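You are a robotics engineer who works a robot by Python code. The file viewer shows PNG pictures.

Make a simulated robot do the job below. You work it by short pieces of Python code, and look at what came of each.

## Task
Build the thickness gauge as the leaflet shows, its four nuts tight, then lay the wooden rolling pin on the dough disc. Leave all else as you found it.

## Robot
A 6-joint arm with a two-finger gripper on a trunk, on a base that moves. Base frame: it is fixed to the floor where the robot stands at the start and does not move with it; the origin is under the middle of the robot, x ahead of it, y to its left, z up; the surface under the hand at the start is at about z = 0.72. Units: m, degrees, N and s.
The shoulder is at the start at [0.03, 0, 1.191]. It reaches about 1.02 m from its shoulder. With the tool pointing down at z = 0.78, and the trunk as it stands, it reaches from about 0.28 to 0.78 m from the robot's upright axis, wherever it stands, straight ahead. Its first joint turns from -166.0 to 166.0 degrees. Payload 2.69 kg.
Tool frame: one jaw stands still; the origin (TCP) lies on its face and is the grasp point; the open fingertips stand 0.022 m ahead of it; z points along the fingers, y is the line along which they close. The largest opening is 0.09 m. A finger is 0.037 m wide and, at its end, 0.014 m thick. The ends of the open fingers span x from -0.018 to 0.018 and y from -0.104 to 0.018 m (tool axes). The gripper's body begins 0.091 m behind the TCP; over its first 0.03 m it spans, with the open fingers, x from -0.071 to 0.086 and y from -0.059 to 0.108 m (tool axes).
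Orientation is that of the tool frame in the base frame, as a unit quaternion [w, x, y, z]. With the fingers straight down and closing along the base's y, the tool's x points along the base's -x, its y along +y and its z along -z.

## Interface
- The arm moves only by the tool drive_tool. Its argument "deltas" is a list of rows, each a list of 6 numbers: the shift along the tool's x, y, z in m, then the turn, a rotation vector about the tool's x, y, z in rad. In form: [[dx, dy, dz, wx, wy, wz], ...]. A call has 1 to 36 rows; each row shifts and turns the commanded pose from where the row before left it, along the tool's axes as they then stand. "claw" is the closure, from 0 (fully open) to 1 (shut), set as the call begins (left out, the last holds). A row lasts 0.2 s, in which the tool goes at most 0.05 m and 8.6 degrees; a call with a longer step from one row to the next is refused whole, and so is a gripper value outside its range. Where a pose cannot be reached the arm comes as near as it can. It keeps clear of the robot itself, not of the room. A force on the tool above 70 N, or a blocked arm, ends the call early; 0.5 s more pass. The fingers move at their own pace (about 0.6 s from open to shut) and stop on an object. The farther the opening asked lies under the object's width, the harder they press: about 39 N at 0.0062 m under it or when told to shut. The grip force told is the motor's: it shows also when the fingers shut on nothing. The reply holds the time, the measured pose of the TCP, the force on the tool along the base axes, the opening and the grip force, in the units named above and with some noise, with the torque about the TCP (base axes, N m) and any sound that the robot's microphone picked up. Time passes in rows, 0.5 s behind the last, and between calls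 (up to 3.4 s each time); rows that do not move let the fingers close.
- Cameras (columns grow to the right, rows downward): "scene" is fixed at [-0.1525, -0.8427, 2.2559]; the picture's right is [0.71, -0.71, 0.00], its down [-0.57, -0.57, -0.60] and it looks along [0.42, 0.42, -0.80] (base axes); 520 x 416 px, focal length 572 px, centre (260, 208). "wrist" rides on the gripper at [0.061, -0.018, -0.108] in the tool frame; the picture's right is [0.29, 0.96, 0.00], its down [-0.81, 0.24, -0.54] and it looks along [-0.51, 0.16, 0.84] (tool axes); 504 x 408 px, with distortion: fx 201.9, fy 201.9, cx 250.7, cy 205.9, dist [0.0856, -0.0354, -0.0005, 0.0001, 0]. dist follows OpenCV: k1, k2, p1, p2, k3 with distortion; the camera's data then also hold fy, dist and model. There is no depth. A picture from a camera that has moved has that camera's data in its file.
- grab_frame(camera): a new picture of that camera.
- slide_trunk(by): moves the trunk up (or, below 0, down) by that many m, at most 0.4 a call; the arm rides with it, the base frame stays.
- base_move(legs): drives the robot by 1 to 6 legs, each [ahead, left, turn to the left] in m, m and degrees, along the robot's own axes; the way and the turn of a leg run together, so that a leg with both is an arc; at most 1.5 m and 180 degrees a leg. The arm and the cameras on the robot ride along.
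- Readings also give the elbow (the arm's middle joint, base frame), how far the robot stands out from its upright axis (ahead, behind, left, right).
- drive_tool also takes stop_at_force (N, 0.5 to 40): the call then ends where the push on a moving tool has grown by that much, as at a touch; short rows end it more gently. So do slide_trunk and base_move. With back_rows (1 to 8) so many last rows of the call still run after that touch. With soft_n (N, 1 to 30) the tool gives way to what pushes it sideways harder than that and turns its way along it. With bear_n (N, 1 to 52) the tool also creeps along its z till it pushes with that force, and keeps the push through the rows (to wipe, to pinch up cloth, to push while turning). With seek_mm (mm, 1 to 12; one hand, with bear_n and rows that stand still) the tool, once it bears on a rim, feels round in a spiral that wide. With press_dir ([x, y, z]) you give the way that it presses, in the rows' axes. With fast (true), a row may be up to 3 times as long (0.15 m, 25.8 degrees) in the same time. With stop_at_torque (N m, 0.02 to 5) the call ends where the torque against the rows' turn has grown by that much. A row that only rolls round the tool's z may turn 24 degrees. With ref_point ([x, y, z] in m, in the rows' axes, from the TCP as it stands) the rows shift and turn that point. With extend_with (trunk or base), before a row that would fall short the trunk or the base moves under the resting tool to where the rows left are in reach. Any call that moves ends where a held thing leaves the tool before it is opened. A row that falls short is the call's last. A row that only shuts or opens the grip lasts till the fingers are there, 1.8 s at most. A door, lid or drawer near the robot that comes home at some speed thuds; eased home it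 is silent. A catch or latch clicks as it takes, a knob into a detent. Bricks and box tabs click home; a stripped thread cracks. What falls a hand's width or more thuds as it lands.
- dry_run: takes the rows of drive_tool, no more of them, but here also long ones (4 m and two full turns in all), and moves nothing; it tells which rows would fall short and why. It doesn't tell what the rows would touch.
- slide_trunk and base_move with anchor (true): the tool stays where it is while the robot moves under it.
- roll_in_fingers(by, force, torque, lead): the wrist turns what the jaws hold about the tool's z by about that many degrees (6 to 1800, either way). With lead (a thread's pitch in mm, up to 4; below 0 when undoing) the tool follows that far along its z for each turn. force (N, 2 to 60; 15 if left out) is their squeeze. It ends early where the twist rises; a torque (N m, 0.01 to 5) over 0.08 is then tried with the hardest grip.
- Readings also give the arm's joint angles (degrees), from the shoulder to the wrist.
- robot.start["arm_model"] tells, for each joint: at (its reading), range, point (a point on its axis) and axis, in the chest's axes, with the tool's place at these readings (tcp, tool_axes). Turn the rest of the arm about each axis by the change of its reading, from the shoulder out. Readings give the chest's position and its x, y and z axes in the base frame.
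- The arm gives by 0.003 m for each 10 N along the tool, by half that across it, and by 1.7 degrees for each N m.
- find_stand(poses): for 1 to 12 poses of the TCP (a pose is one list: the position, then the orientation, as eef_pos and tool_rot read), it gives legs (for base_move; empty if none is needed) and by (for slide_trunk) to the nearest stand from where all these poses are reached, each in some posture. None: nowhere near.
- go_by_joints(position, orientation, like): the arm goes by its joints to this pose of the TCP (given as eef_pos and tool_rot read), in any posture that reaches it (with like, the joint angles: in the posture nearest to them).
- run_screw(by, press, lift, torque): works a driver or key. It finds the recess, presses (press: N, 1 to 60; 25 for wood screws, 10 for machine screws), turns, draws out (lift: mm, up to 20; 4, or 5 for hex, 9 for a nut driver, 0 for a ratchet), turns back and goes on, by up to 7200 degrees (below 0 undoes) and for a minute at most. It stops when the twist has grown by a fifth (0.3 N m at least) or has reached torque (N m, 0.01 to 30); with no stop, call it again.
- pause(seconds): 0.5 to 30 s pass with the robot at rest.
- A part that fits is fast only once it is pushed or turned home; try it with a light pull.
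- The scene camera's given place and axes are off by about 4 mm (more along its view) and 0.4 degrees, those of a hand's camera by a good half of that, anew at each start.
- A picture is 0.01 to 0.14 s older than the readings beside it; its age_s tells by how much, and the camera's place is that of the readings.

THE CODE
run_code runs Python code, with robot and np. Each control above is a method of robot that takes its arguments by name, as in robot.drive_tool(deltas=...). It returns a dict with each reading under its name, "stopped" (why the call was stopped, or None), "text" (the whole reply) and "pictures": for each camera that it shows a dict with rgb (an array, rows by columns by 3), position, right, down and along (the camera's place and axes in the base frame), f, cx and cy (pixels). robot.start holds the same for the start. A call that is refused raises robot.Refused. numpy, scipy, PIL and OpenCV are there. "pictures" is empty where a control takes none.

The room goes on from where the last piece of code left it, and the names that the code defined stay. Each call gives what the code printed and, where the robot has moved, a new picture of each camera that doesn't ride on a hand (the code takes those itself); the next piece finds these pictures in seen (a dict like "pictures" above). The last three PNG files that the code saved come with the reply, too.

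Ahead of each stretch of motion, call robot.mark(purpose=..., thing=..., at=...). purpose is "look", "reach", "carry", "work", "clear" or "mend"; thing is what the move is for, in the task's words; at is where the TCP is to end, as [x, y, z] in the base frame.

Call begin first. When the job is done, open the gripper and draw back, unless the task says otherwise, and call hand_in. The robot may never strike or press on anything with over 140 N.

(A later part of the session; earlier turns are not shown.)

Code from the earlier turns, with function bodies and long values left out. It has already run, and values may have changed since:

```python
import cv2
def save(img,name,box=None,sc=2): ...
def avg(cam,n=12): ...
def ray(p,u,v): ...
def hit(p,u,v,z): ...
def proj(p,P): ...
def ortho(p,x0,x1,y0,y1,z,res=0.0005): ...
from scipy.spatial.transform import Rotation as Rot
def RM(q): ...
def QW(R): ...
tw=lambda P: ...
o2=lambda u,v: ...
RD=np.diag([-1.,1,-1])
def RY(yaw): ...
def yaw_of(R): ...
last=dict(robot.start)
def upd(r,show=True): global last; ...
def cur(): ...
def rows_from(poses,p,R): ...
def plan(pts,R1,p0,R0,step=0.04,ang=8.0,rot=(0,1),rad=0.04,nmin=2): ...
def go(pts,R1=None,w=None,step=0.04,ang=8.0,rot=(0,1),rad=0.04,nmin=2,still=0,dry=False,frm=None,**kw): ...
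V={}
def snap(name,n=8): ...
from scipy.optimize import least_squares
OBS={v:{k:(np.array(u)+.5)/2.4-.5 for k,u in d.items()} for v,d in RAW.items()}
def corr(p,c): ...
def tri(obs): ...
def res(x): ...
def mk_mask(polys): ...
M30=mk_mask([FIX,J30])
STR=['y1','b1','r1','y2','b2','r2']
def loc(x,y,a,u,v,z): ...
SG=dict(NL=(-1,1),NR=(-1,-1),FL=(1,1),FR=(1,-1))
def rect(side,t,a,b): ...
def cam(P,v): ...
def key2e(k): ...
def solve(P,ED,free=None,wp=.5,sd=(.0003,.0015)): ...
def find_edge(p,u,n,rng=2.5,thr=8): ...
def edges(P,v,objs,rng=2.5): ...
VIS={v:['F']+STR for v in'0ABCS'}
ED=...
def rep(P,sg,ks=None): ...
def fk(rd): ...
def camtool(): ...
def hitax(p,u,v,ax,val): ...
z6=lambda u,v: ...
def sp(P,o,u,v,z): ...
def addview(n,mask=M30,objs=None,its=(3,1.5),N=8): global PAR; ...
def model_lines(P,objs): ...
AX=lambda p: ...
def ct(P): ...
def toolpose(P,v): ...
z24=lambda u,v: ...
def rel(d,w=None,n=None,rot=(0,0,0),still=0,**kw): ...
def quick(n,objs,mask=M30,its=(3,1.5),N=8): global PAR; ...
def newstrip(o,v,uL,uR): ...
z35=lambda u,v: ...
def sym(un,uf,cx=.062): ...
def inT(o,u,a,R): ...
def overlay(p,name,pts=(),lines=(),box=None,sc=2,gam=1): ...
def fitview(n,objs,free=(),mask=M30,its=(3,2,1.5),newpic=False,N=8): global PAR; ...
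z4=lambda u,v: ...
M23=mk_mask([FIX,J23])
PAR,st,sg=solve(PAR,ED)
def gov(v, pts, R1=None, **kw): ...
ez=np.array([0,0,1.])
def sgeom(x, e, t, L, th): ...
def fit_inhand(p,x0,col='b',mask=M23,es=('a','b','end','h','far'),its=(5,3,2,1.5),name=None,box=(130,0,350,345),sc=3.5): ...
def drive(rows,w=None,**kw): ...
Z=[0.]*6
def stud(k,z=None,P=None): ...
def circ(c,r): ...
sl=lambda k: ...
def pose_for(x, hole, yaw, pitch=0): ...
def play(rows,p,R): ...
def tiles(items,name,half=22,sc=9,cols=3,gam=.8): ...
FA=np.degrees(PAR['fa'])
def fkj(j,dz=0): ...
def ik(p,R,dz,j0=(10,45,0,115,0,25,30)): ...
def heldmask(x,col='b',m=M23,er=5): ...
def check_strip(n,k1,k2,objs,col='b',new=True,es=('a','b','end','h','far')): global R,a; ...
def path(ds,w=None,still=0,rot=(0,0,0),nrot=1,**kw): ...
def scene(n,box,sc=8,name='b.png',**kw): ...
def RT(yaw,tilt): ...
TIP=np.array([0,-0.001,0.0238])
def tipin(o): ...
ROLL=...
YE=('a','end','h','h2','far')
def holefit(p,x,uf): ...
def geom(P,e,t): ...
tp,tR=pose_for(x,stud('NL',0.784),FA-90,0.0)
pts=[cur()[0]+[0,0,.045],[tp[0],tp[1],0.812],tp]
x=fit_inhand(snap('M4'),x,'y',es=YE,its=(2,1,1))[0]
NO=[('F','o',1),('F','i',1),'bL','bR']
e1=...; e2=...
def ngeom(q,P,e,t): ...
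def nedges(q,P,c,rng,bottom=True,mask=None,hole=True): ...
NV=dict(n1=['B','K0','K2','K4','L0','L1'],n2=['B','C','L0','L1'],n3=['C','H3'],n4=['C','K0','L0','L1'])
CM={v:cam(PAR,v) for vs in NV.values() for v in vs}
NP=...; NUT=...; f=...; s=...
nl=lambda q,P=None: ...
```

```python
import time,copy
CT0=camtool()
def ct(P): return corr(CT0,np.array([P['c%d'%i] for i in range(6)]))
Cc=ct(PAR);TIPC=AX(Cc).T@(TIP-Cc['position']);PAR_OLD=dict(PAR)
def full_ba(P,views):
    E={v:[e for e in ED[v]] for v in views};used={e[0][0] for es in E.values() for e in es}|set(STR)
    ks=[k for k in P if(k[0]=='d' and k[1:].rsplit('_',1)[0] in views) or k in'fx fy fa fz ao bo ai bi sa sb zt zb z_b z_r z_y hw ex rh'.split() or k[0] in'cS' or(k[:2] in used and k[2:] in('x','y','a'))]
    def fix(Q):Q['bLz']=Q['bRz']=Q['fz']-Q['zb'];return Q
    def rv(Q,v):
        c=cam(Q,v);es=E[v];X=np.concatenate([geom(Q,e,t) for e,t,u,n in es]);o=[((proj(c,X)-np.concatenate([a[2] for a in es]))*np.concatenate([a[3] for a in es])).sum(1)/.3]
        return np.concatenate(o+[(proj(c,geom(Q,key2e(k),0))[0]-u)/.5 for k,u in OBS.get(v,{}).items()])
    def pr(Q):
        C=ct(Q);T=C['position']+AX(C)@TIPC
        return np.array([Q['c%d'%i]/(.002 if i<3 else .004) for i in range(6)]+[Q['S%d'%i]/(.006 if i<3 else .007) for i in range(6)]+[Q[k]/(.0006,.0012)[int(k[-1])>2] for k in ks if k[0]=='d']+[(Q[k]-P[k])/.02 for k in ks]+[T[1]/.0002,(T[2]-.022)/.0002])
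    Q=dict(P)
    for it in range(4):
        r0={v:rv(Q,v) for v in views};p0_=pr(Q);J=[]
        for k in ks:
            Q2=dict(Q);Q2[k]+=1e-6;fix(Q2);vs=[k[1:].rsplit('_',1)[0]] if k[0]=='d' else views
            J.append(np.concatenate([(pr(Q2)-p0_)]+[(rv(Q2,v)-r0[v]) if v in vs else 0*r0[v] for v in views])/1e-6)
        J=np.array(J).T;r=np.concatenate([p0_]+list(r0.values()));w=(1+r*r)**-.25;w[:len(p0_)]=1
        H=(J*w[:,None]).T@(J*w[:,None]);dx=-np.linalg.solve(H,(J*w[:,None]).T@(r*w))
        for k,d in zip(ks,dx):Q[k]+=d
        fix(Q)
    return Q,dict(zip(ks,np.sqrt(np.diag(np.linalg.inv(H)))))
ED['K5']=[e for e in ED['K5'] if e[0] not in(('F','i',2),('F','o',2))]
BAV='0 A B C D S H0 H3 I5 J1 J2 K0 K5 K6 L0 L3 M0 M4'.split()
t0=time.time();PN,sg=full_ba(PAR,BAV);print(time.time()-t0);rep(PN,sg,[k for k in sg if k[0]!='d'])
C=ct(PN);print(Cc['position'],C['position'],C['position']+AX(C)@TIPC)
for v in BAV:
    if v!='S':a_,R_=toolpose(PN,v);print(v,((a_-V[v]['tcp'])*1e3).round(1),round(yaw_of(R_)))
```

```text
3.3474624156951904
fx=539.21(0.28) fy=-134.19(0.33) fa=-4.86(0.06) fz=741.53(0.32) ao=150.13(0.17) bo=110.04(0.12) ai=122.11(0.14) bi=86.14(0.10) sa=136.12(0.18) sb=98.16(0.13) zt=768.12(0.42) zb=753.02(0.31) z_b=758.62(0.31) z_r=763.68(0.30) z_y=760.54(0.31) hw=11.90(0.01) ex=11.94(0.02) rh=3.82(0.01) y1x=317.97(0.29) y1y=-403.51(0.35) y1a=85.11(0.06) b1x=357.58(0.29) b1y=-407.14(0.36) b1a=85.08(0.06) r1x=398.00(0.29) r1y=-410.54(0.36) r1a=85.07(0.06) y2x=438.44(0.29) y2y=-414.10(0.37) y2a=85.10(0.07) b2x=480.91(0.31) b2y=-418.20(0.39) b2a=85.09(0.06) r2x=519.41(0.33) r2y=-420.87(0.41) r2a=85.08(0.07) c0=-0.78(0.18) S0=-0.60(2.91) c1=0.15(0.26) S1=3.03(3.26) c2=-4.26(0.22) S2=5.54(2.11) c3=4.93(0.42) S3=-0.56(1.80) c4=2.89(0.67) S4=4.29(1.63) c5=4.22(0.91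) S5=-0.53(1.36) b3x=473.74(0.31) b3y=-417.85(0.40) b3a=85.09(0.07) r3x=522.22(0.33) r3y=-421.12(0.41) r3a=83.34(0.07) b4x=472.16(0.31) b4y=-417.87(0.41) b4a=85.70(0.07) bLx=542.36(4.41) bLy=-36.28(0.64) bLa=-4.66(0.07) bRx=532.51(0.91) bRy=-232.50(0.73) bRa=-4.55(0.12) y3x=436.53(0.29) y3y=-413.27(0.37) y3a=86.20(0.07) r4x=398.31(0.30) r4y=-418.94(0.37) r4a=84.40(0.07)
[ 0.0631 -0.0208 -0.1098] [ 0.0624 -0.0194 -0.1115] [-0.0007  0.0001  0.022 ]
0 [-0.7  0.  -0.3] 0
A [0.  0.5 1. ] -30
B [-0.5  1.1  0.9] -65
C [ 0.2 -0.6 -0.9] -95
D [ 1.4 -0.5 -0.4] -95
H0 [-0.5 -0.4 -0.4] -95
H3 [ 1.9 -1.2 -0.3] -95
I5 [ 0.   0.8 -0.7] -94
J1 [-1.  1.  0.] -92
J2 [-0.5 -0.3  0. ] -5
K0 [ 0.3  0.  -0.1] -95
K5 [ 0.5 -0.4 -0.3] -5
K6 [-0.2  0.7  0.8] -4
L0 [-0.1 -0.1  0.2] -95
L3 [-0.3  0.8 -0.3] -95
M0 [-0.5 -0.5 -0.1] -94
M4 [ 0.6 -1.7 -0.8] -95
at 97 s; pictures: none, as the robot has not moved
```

```python
PAR=PN;TIP=np.array([0,0,.022]);FA=np.degrees(PAR['fa']);FLOOR=PAR['zb']-.0075
for o,(k1,k2) in dict(yN=('NL','NR'),yF=('FL','FR')).items():
    m=(stud(k1)+stud(k2))/2;PAR[o+'x'],PAR[o+'y'],PAR[o+'a'],PAR[o+'z']=m[0],m[1],PAR['fa']+np.pi/2,PAR['fz']+PAR['z_b']-2*PAR['zb']
for o,(k1,k2) in dict(bL=('NL','FL'),bR=('NR','FR')).items():
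    m=(stud(k1)+stud(k2))/2;PAR[o+'x'],PAR[o+'y'],PAR[o+'a']=m[0],m[1],PAR['fa']
YT=PAR['z_y']+PAR['yNz'];print(YT)
for v in('K2','K4','L1'):fitview(v,VIS[v],mask=V[v]['mask'])
CM={v:cam(PAR,v) for vs in NV.values() for v in vs};NP['z']=.7596;NP['zb']=.7493
for n in NUT:NUT[n][1]-=.001
for rng in(2.5,2,1.5,1.5):
    E={(n,v):nedges(NUT[n],NP,CM[v],rng) for n in NV for v in NV[n]}
    s=least_squares(f,np.r_[list(NP.values()),np.ravel(list(NUT.values()))],x_scale=[.001]*4+[.001,.001,.05]*4,loss='soft_l1');NP=dict(zip(NP,s.x[:4]));NUT=dict(zip(NUT,s.x[4:].reshape(4,3)))
print(NP,np.median(abs(s.fun))*.45)
for n,q in NUT.items():print(n,q[:2],'flat normal',(np.degrees(q[2])+18)%36)
tiles([(v,np.r_[NUT[n][:2],.753],[]) for n,v in[('n4','K0'),('n4','K2'),('n4','L1'),('n3','H3'),('n4','C'),('n2','L2')]],'a.png',half=24,sc=10,gam=.6)
save(V['C']['rgb'],'b.png',(330,125,460,300),6)
for k in SG:print(k,stud(k))
```

```text
0.7546528624318821
K2 (289, 0.14) tool by picture [ 0.3805 -0.2761  0.7695] yaw -94.88 [ 0.0947 -0.003 ] minus reading [-0.0003 -0.0005 -0.0006]
K4 (272, 0.18) tool by picture [ 0.3792 -0.2748  0.7877] yaw -94.87 [0.0909 0.0003] minus reading [0.0013 0.0004 0.0003]
L1 (227, 0.16) tool by picture [ 0.3337 -0.3608  0.768 ] yaw -94.60 [ 0.0726 -0.0059] minus reading [0.0009 0.0005 0.0009]
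{'z': np.float64(0.75979490744819), 'zb': np.float64(0.7497493056225016), 'R': np.float64(0.013560432053714022), 'rh': np.float64(0.0032299159706904866)} 0.1913662058491662
n1 [ 0.2787 -0.2749] flat normal 13.912267773992632
n2 [ 0.2788 -0.3101] flat normal 13.424649264102243
n3 [ 0.274  -0.3992] flat normal 0.7727769203846862
n4 [ 0.2709 -0.4731] flat normal 25.42013514036327
NL [ 0.4119 -0.0248  0.7681]
NR [ 0.3953 -0.2205  0.7681]
FL [ 0.6832 -0.0479  0.7681]
FR [ 0.6665 -0.2435  0.7681]
at 97 s; pictures: a.png, b.png
```

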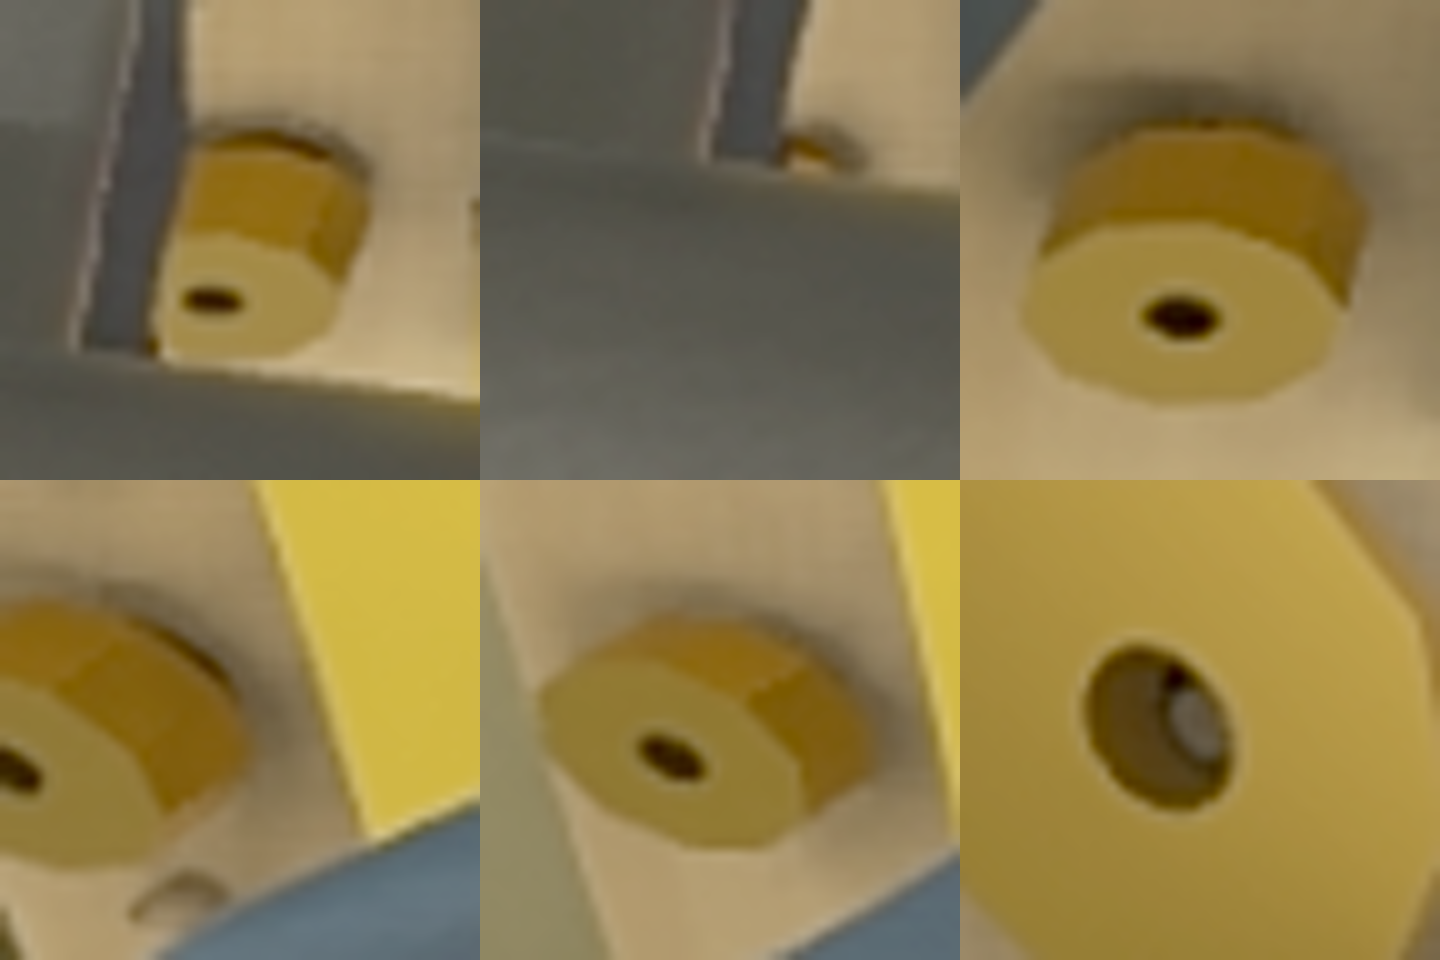

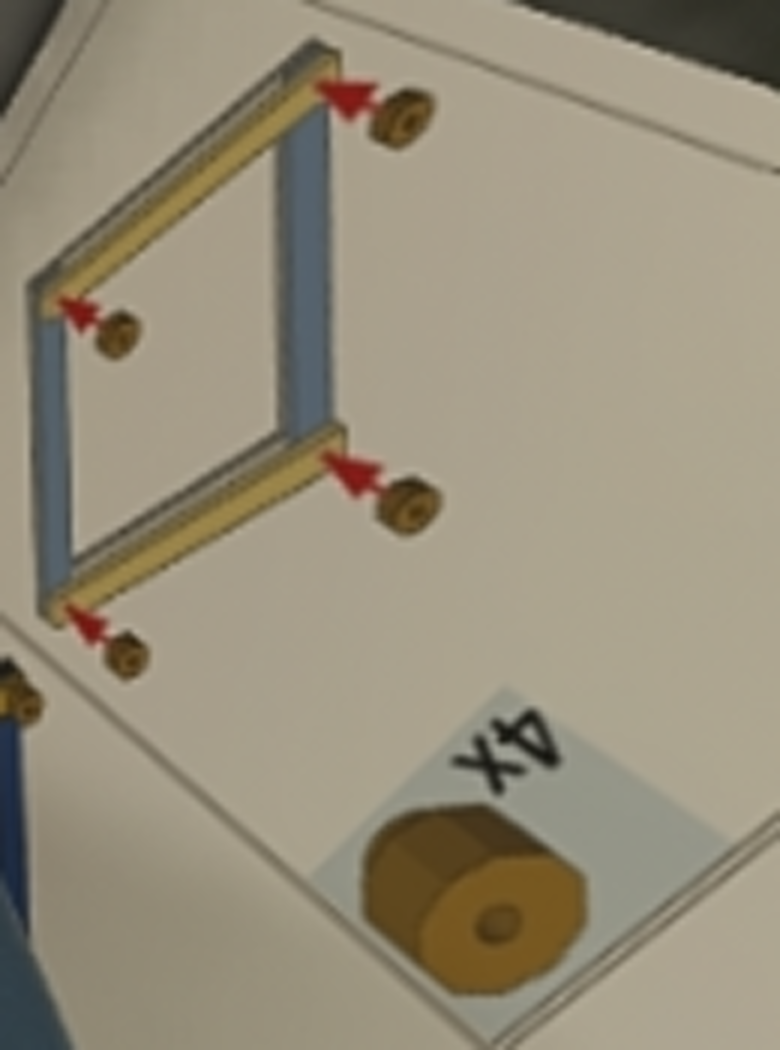

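```python
AP=NP['R']*np.cos(np.pi/10)
def nutpose(N,yaw,tilt,ztip,gap):
    Rr=RT(yaw,tilt);eyv=RY(yaw)[:,1];E=np.array(N)+(AP+gap)*eyv;c=np.cos(np.radians(tilt));s=(ztip+.022*c-N[2])/c;return E-s*Rr[:,2],Rr
path([[0,0,-.004],[0,0,-.008],[0,0,-.011]],stop_at_force=5)
p0,R0_=cur()
robot.mark(purpose='clear',thing='second yellow strip',at=[float(v) for v in p0+[0.0015,0,0.001]])
path([[0.0005,0,0.0002],[0.0015,0,0.001]],w=0.033)
overlay(snap('M7'),'a.png',sc=2,gam=.7)
gp,gR=nutpose([*NUT['n1'][:2],NP['z']],-76.1,6,NP['z']+.008,.003);print(gp)
pts=[p0+[0.0015,0,0.045],gp+[0,0.003,0.018],gp]
assert'every row'in go(pts,gR,step=0.035,rad=0.03,rot=(.15,.9),dry=True)['text']
robot.mark(purpose='reach',thing='first nut',at=[float(gp[0]),float(gp[1]),0.768])
go(pts,gR,step=0.035,rad=0.03,rot=(.15,.9),still=2);print(last['joint angles'])
GA=[('F','o',1),'bL','bR','yN','yF']
a,R=fitview('N0',GA+['r4','r3'],newpic=True)
overlay(cam(PAR,'N0'),'b.png',lines=model_lines(PAR,GA+['r4','r3'])+nl(NUT['n1'])+nl(NUT['n2']),sc=2.4,gam=.7)
```

```text
t 98.4 pos [0.4195, -0.0811, 0.7642] yaw -94.87 zax [ 0.0705 -0.0058] F [-0.3, -1.5, -0.3] T [-0.01, -0.03, -0.02] w 0.0232 15.1 stop stopped in row 3: the force on the tool changed by as much as was asked; the commanded pose now lies on the row's line, as far along as the tool got
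    ["joints allow a turn about the tool's z of: [90.0, -250.0]", "stopped in row 3: the force on the tool changed by as much as was asked; the commanded pose now lies on the row's line, as far along as the tool got"]
t 99.7 pos [0.4197, -0.081, 0.7638] yaw -94.87 zax [ 0.0705 -0.0058] F [-1.3, 0.1, -0.3] T [0.04, -0.02, -0.03] w 0.0328 0.0 stop None
    ["joints allow a turn about the tool's z of: [90.0, -250.0]"]
[ 0.2911 -0.2718  0.7897]
10 every row is in reach
t 102.3 pos [0.2915, -0.2715, 0.791] yaw -76.33 zax [0.1049 0.0268] F [-0.4, 0.1, -0.4] T [0.0, -0.04, -0.02] w 0.0328 0.1 stop None
    ['mean force: [-0.11, -0.72, -0.51]', "joints allow a turn about the tool's z of: [160.0, -180.0]"]
[49.7, 17.9, 0.0, 135.9, 13.8, 24.0, 14.1]
N0 (361, 0.56) tool by picture [ 0.2918 -0.2708  0.7887] yaw -76.55 [0.1082 0.0168] minus reading [ 0.0003  0.0007 -0.0023]
at 102 s; pictures: scene, a.png, b.png
```

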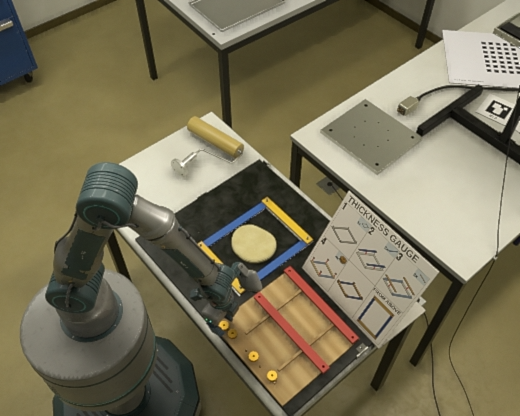

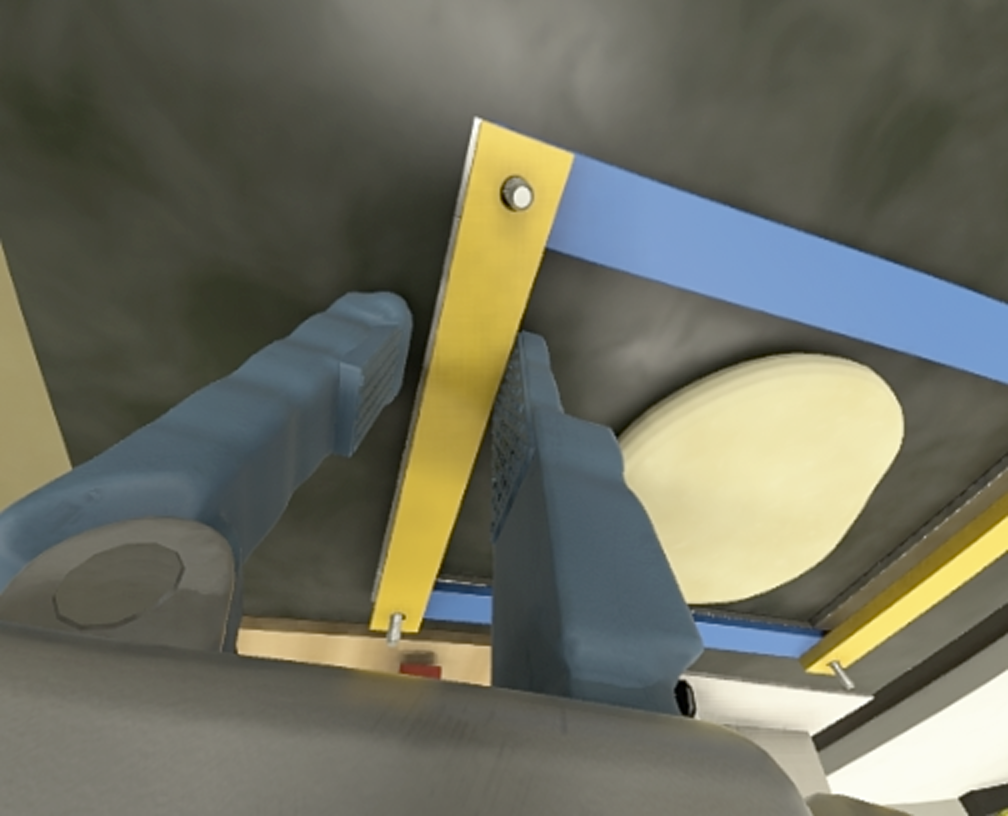

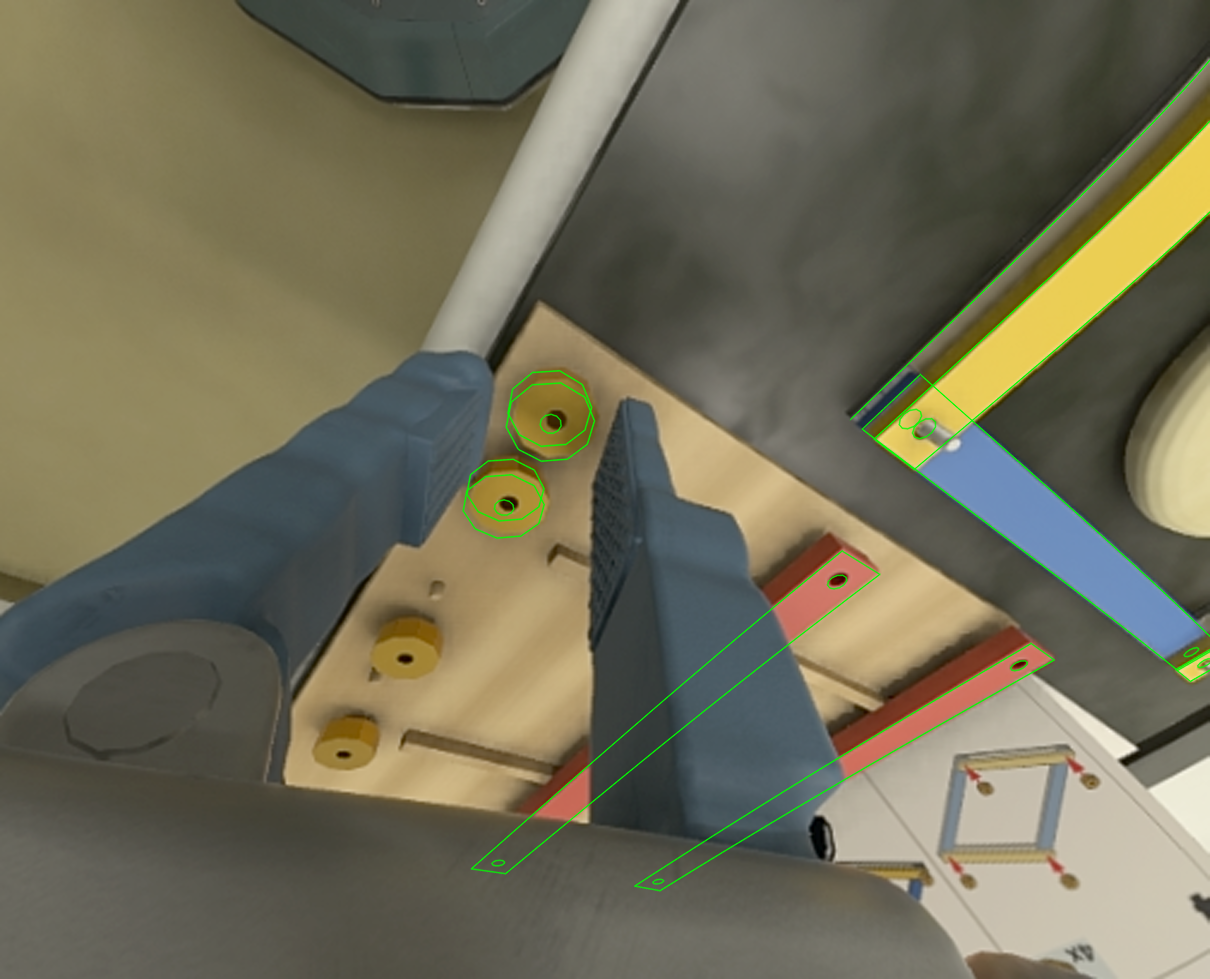

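```python
NQ={n:np.r_[q,NP['z']] for n,q in NUT.items()}   # x, y, corner angle, top z
def npar(q):return dict(z=q[3],zb=q[3]-.010,R=NP['R'],rh=NP['rh'])
def fitall(n,objs=(),nuts=(),fs=(),fn={},mask=M30,new=True,its=(3,2,1.5),N=6,hole=True,quiet=False,sd=(.001,.002)):
    global a,R
    if new:snap(n,N)
    V[n]['mask']=mask;ks=['d%s_%d'%(n,i) for i in range(6)]
    for k in ks:PAR[k]=0
    ks+=[o+k for o in fs for k in'xya'];ni=[(m,i) for m,ii in fn.items() for i in ii]
    y0=np.array([PAR[k] for k in ks]+[NQ[m][i] for m,i in ni]);ps=np.array([sd[0]]*3+[sd[1]]*3+[.002,.002,.01]*len(fs)+[(.003,.003,.3,.005)[i] for m,i in ni]);y=y0.copy()
    def put(y):
        PAR.update(zip(ks,y))
        for(m,i),v in zip(ni,y[len(ks):]):NQ[m][i]=v
    for rng in its:
        c=cam(PAR,n);es=edges(PAR,n,objs,rng);ne={m:nedges(NQ[m],npar(NQ[m]),c,rng,hole=hole) for m in nuts}
        def f(y):
            put(y);c=cam(PAR,n);X=[geom(PAR,e,t) for e,t,U,nn in es]+[ngeom(NQ[m],npar(NQ[m]),e,t) for m in nuts for e,t,U,nn in ne[m]];al=es+[e for m in nuts for e in ne[m]]
            return np.r_[(y-y0)/ps,((proj(c,np.concatenate(X))-np.concatenate([e[2] for e in al]))*np.concatenate([e[3] for e in al])).sum(1)/.3]
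        s=least_squares(f,y,x_scale=ps,loss='soft_l1');y=s.x;put(y)
    ED[n]=es;a,R=toolpose(PAR,n)
    if not quiet:print(n,len(s.fun),'res %.2f'%(np.median(abs(s.fun))*.45),'tool',a,'yaw %.2f'%yaw_of(R),R[:2,2],'minus reading',((a-V[n]['tcp'])*1e3).round(1))
    return a,R
def nutrel(m):
    q=NQ[m];N=np.array([q[0],q[1],q[3]]);t=R.T@(N-a);an=(np.degrees(q[2])+18-(yaw_of(R)+90)+18)%36-18
    print(m,'top in tool (mm)',(t*1e3).round(2),'gap %.2f'%((-t[1]-AP)*1e3),'flat off %.1f'%an,'top z %.4f'%q[3],'tip z %.4f'%(a+R@TIP)[2]);return t,an
nlq=lambda m:nl(NQ[m],npar(NQ[m]))
fitall('N0',[('F','o',1),'r4','r3'],['n1','n2','n3','n4'],new=False);t,an=nutrel('n1')
fitall('N0',[('F','o',1),'r4','r3','yN','bR'],['n1','n2','n3','n4'],fs=['yN','bR'],new=False);t,an=nutrel('n1');rep(PAR,{},[o+k for o in('yN','bR') for k in'xya']);print((stud('NL')+stud('NR'))/2,(stud('FR')+stud('NR'))/2)
overlay(cam(PAR,'N0'),'b.png',lines=model_lines(PAR,GA+['r4','r3'])+nlq('n1')+nlq('n2'),box=(120,100,440,340),sc=3.5,gam=.7)
```

```text
N0 435 res 0.17 tool [ 0.2905 -0.2722  0.7909] yaw -76.23 [0.1038 0.0282] minus reading [-1.  -0.7 -0.1]
n1 top in tool (mm) [  0.16 -15.39  29.65] gap 2.49 flat off 0.1 top z 0.7598 tip z 0.7691
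N0 629 res 0.21 tool [ 0.2906 -0.2722  0.7908] yaw -76.26 [0.1037 0.0274] minus reading [-0.9 -0.7 -0.2]
n1 top in tool (mm) [  0.21 -15.45  29.53] gap 2.55 flat off 0.2 top z 0.7598 tip z 0.7689
yNx=404.72(0.00) yNy=-123.33(0.00) yNa=85.32(0.00) bRx=529.24(0.00) bRy=-231.57(0.00) bRa=-4.47(0.00)
[ 0.4036 -0.1227  0.7681] [ 0.5309 -0.232   0.7681]
at 102 s; pictures: b.png
```

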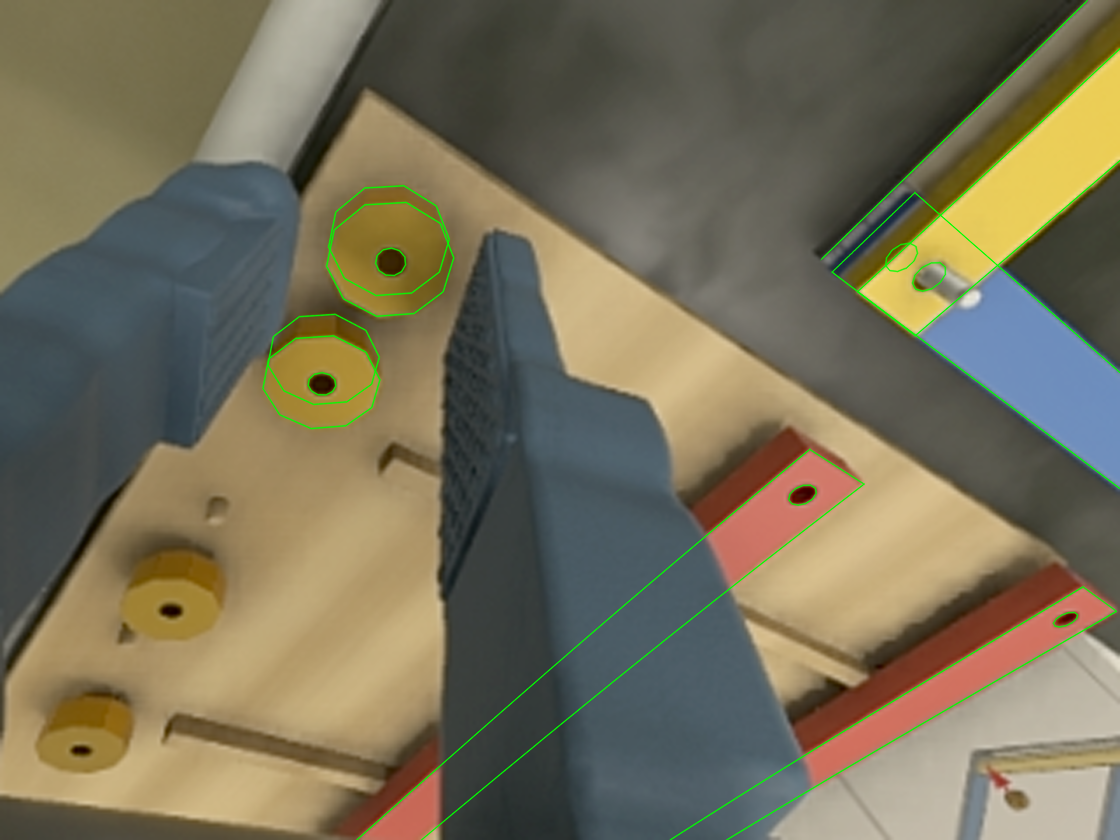

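```python
def pick_nut(m,n,others,tilt=6,objs=('r4','r3')):
    q=NQ[m];tp,_=nutpose([q[0],q[1],q[3]],yaw_of(R),tilt,FLOOR+.0005,.0011);d=tp-a;eyv=RY(yaw_of(R))[:,1]
    path([d*f+eyv*g for f,g in((.2,.0003),(.45,.0005),(.7,.0006),(.9,.0004),(1,0))],still=1,stop_at_force=5)
    fitall(n+'a',objs,[m]+others);t,an=nutrel(m);dz=FLOOR+.0004-(a+R@TIP)[2];gap=-t[1]-AP
    if dz<-.004:return False
    if dz<-.0006 or gap>.0012:path([dz*ez-(gap-.0006)*.8*eyv])
    drive([Z,Z],w=2*AP-.0035);return True
def nut_inhand(p,x0,name=None,its=(3,2,1.5),sdr=.03):
    # x: top centre in the tool frame, tilt about x and y, corner angle
    C=ct(PAR);C['f32']=p['f32'];C['rgb']=p['rgb'];y=np.array(x0,float);P=dict(z=0,zb=-.01,R=NP['R'],rh=NP['rh']);m=M23.copy()
    def camn(y):
        Rn=Rot.from_rotvec([y[3],y[4],0]).as_matrix()@RD;c=dict(C);c['position']=Rn.T@(C['position']-y[:3])
        for k in('right','down','along'):c[k]=Rn.T@C[k]
        return c
    for rng in its:
        es=nedges([0,0,y[5]],P,camn(y),rng,mask=m)
        f=lambda v:np.concatenate([[(v[3]-x0[3])/sdr,(v[4]-x0[4])/sdr]]+[((proj(camn(v),ngeom([0,0,v[5]],P,e,t))-U)*nn).sum(1)/.2 for e,t,U,nn in es])
        s=least_squares(f,y,x_scale=[.001]*3+[.02]*3,loss='soft_l1');y=s.x
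    print('nut in hand',(y[:3]*1e3).round(2),np.degrees(y[3:]).round(2),'res %.2f'%(np.median(abs(s.fun))*.3),len(s.fun))
    if name:overlay(camn(y),name,lines=nl([0,0,y[5]],P),box=(170,130,300,240),sc=7,gam=.7)
    return y
if pick_nut('n1','N1',['n2','n3','n4']):
    fitall('N2',('r4','r3'),['n1','n2','n3','n4'],fn={'n1':(0,1,2)},mask=M23);t,an=nutrel('n1')
    xn=nut_inhand(V['N2'],np.r_[t,np.radians(6),0,0],'a.png')
```

```text
t 103.8 pos [0.2924, -0.272, 0.7678] yaw -76.33 zax [0.1049 0.0268] F [0.3, 0.6, 0.3] T [-0.02, 0.01, -0.02] w 0.0328 0.0 stop None
    ["joints allow a turn about the tool's z of: [160.0, -180.0]"]
N1a 353 res 0.14 tool [ 0.2917 -0.2733  0.7679] yaw -76.25 [0.1038 0.0267] minus reading [-0.7 -1.3  0.1]
n1 top in tool (mm) [  1.6  -13.78   6.66] gap 0.89 flat off 0.2 top z 0.7598 tip z 0.7460
t 104.6 pos [0.2925, -0.272, 0.7678] yaw -75.75 zax [0.1004 0.0282] F [0.1, 0.4, 0.7] T [-0.02, 0.0, 0.0] w 0.0245 14.9 stop None
    ['mean force: [-0.27, -0.22, 0.77]', "joints allow a turn about the tool's z of: [160.0, -180.0]"]
N2 324 res 0.15 tool [ 0.2918 -0.273   0.7677] yaw -75.80 [0.1015 0.0275] minus reading [-0.7 -1.  -0.1]
n1 top in tool (mm) [  1.16 -12.07   6.65] gap -0.83 flat off -2.0 top z 0.7598 tip z 0.7458
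nut in hand [  1.37 -12.11   6.18] [ 6.82  0.45 -2.03] res 0.11 48
at 105 s; pictures: scene, a.png
```

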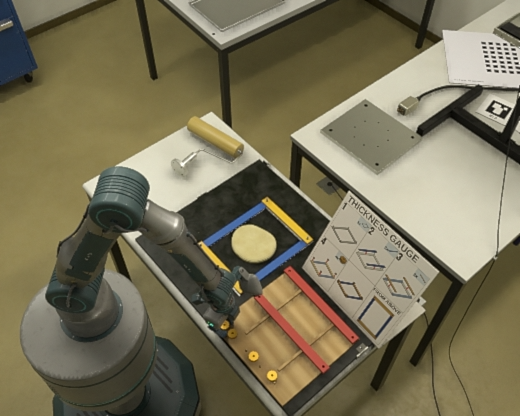

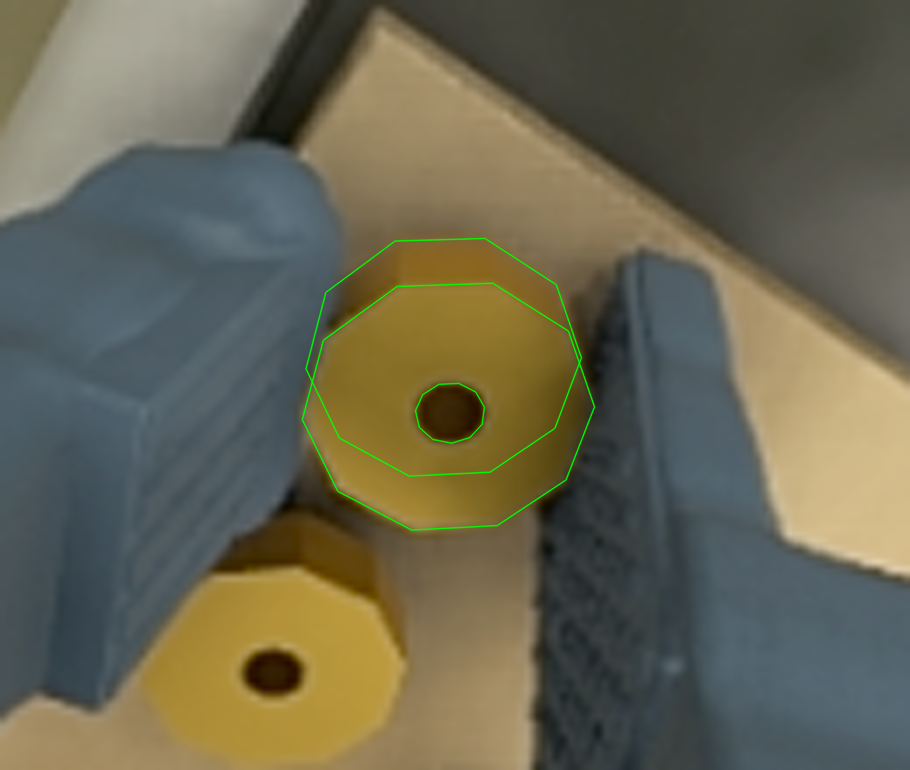

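```python
NH=0.0143
def RN(yaw,xn):return RY(yaw)@Rot.from_rotvec([xn[3],xn[4],0]).as_matrix().T
def plan_yaw(pts,R1,p0,R0,dyaw,step=.035,ang=8.3,rot=(.1,.95),rad=.03):
    # like plan, but the turn about the upright may be over 180 degrees
    base=plan(pts,R0,p0,R0,.002,8,(0,1),rad);D=np.array([p0]+[p for p,_ in play(base,p0,R0)]) if len(base)<199 else None
    P=[np.array(p0,float)]+[np.array(q,float) for q in pts];D=[P[0]]
    for i in range(1,len(P)-1):
        a_,b,c=P[i-1],P[i],P[i+1];la,lc=np.linalg.norm(a_-b),np.linalg.norm(c-b);s=b+(a_-b)/la*min(rad,la*.5);e=b+(c-b)/lc*min(rad,lc*.5)
        D+=[(1-t)**2*s+2*t*(1-t)*b+t*t*e for t in np.linspace(0,1,12)]
    D=np.array(D+[P[-1]]);L=np.r_[0,np.cumsum(np.linalg.norm(np.diff(D,axis=0),axis=1)+1e-12)]
    Rz=lambda d:Rot.from_euler('z',d,degrees=True).as_matrix();rv=Rot.from_matrix((Rz(dyaw)@R0).T@R1).as_rotvec()
    for n in range(2,200):
        v=np.minimum(1,np.minimum(np.arange(1,n+1),np.arange(n,0,-1))/2.5);u=np.cumsum(v)/v.sum();g=np.clip((u-rot[0])/(rot[1]-rot[0]),0,1)
        rows=np.array(rows_from([(np.array([np.interp(t*L[-1],L,D[:,k]) for k in range(3)]),Rz(dyaw*h)@R0@Rot.from_rotvec(rv*h).as_matrix()) for t,h in zip(u,g)],p0,R0))
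        if np.linalg.norm(rows[:,:3],axis=1).max()<=step and np.degrees(np.linalg.norm(rows[:,3:],axis=1).max())<=ang:break
    return rows.tolist()
xn=np.array([.0012,-.0121,.0065,np.radians(6),0,np.radians(-2)])
tR=RN(120,xn);tp=stud('NR',PAR['zt']+.006+NH)-tR@xn[:3]
rows=plan_yaw([a+[0,0,.04],tp+[0,0,.012],tp],tR,a,R,120-yaw_of(R),rot=(.1,.97),rad=.025);dr=robot.dry_run(deltas=rows)['text'];print(len(rows),dr);assert'every row'in dr and len(rows)<=34
robot.mark(purpose='carry',thing='first nut',at=[float(v) for v in tp-[0,0,.008]])
drive(rows+[Z,Z]);print(last['joint angles'])
snap('N3');y=nut_inhand(V['N3'],xn,'a.png',its=(1.5,1))
def nutmask():
    m=M23.copy();cv2.circle(m,(234,185),27,0,-1);return m
MN=nutmask()
fitall('N3',[('F','o',1),'r4','r3','yN','bR','bL'],['n2','n3','n4'],fs=['yN','bR','bL'],mask=MN,new=False)
def nuterr(k):
    ax=R@Rot.from_rotvec([xn[3],xn[4],0]).apply([0,0,1]);e=a+R@xn[:3]+ax*NH-stud(k);print('nut mouth - stud tip (mm)',(e*1e3).round(2),'lean',np.degrees(ax[:2]).round(2));return e
e=nuterr('NR')
overlay(cam(PAR,'N3'),'b.png',lines=model_lines(PAR,GA+['r4','r3'])+sl('NR')+sl('NL'),sc=2.4,gam=.7)
```

```text
29 every row is in reach
t 111.1 pos [0.385, -0.2238, 0.7953] yaw 119.46 zax [-0.0946 -0.0512] F [-0.6, 0.1, -0.9] T [0.01, 0.0, -0.01] w 0.0244 14.9 stop None
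    ['mean force: [0.22, 0.06, -0.45]', "joints allow a turn about the tool's z of: [310.0, -30.0]"]
[29.3, 23.4, 0.0, 124.4, -9.0, 35.7, -141.3]
nut in hand [  1.69 -12.08   5.57] [ 7.26  0.7  -2.82] res 0.15 49
N3 215 res 0.10 tool [ 0.3857 -0.224   0.7964] yaw 119.51 [-0.0949 -0.0501] minus reading [ 0.7 -0.2  1.1]
nut mouth - stud tip (mm) [0.84 1.08 6.2 ] lean [-0.23  0.08]
at 111 s; pictures: scene, a.png, b.png
```

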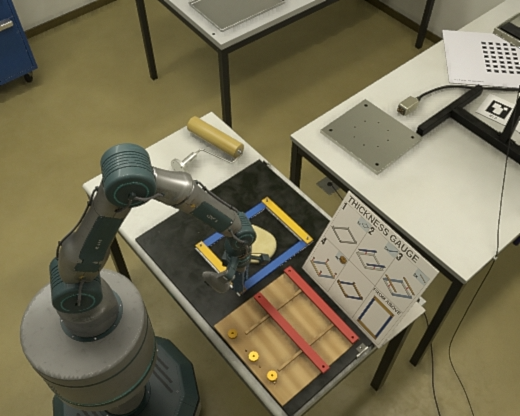

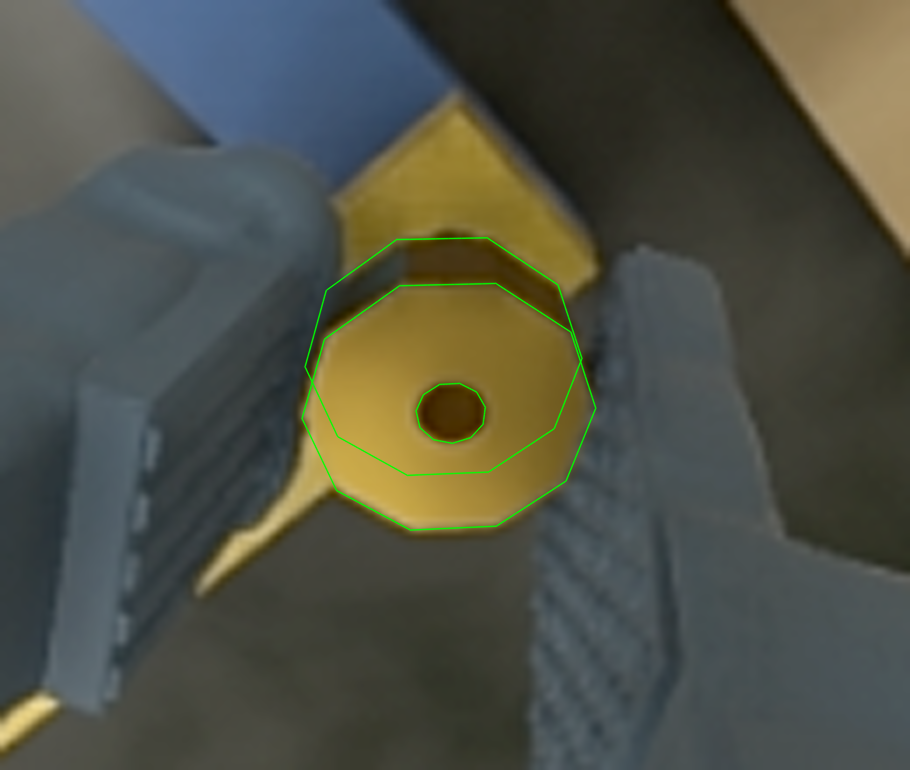

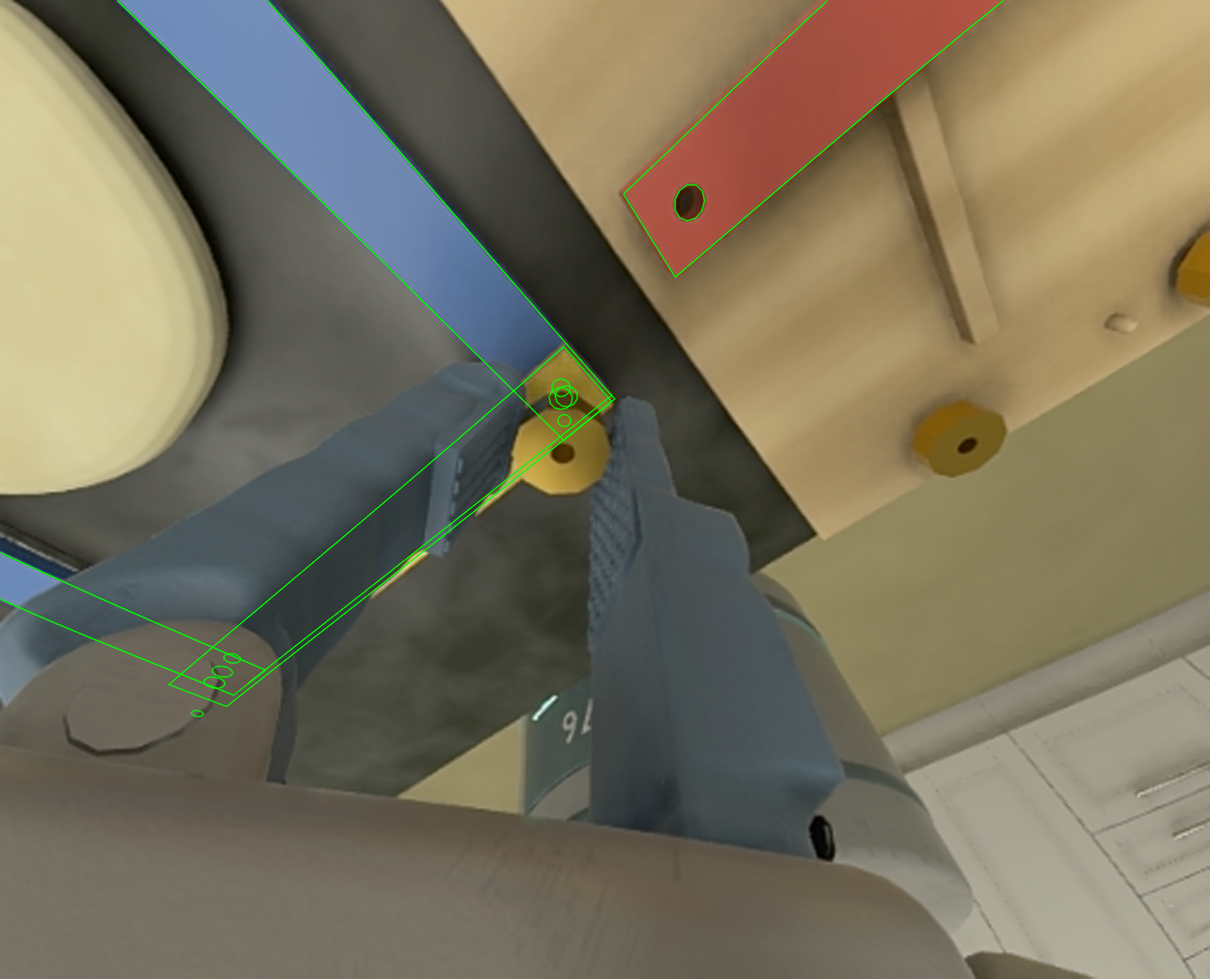

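```python
LM=[('F','o',1),'r4','r3','yN','bR','bL']
path([[-.0004,-.0006,-.002],[-.0006,-.0008,-.0045]],still=1)
fitall('N4',LM,['n2','n3','n4'],mask=MN);e=nuterr('NR')
if np.linalg.norm(e[:2])<.0011:
    d=-e*.6
    path([[d[0],d[1],-z] for z in np.arange(.001,.0101,.001)],still=2,stop_at_force=3)
    fitall('N5',LM,['n2','n3','n4'],mask=MN);e=nuterr('NR');y=nut_inhand(V['N5'],xn,'a.png',its=(1.5,1))
```

```text
t 111.7 pos [0.3844, -0.2248, 0.7913] yaw 119.46 zax [-0.0946 -0.0512] F [0.0, -0.3, -0.3] T [0.0, 0.01, 0.02] w 0.0244 15.6 stop None
    ["joints allow a turn about the tool's z of: [310.0, -30.0]"]
N4 201 res 0.11 tool [ 0.3849 -0.2252  0.7922] yaw 119.48 [-0.0952 -0.0481] minus reading [ 0.5 -0.4  0.9]
nut mouth - stud tip (mm) [ 0.04 -0.1   2.06] lean [-0.24  0.19]
t 114.4 pos [0.385, -0.2262, 0.7805] yaw 119.46 zax [-0.0946 -0.0512] F [-1.0, 1.3, -1.1] T [0.0, 0.03, 0.03] w 0.0244 15.1 stop stopped in row 11: the force on the tool changed by as much as was asked; the commanded pose now lies on the row's line, as far along as the tool got
    ["joints allow a turn about the tool's z of: [310.0, -30.0]", "stopped in row 11: the force on the tool changed by as much as was asked; the commanded pose now lies on the row's line, as far along as the tool got"]
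N5 189 res 0.13 tool [ 0.3853 -0.2252  0.7824] yaw 119.50 [-0.0959 -0.0477] minus reading [0.3 1.  1.9]
nut mouth - stud tip (mm) [ 0.35 -0.13 -7.76] lean [-0.29  0.22]
nut in hand [  1.33 -11.99   6.32] [ 8.04  0.1  -3.65] res 0.10 47
at 114 s; pictures: scene, a.png
```

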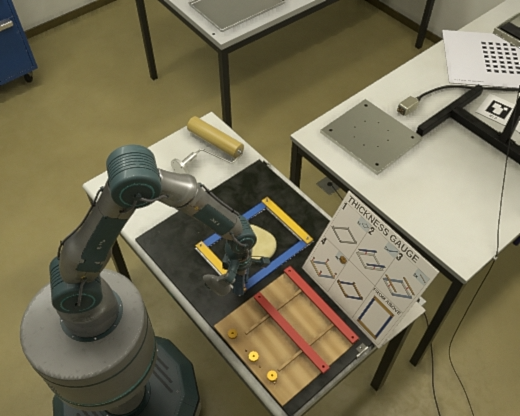

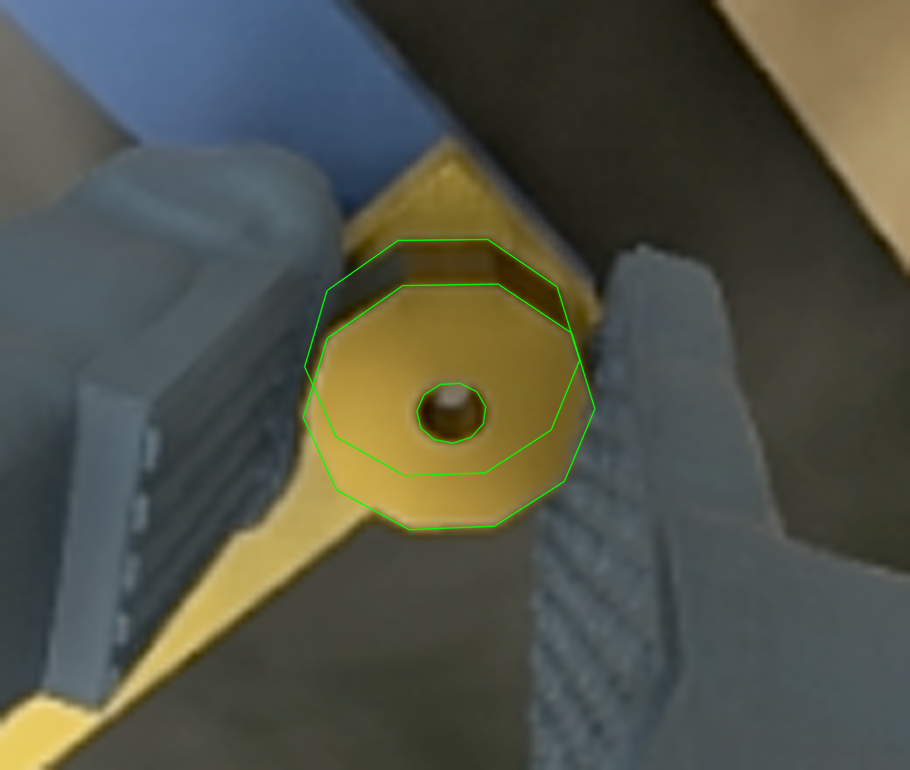

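```python
path([[-.0002,.0002,-z] for z in np.arange(.0005,.00451,.0005)],still=2,stop_at_force=4)
fitall('N6',LM,['n2','n3','n4'],mask=MN);e=nuterr('NR');y=nut_inhand(V['N6'],xn,'a.png',its=(1.5,1))
```

```text
t 115.8 pos [0.385, -0.2262, 0.7804] yaw 119.46 zax [-0.0946 -0.0512] F [-1.3, 0.2, 0.6] T [0.0, 0.02, 0.02] w 0.0244 14.1 stop stopped in row 4: the force on the tool changed by as much as was asked; the commanded pose now lies on the row's line, as far along as the tool got
    ["joints allow a turn about the tool's z of: [310.0, -30.0]", "stopped in row 4: the force on the tool changed by as much as was asked; the commanded pose now lies on the row's line, as far along as the tool got"]
N6 190 res 0.13 tool [ 0.3853 -0.2252  0.7824] yaw 119.50 [-0.0947 -0.0476] minus reading [0.3 1.  2. ]
nut mouth - stud tip (mm) [ 0.4  -0.15 -7.75] lean [-0.22  0.22]
nut in hand [  1.23 -11.97   6.49] [ 7.67  0.18 -3.68] res 0.11 46
at 116 s; pictures: scene, a.png
```

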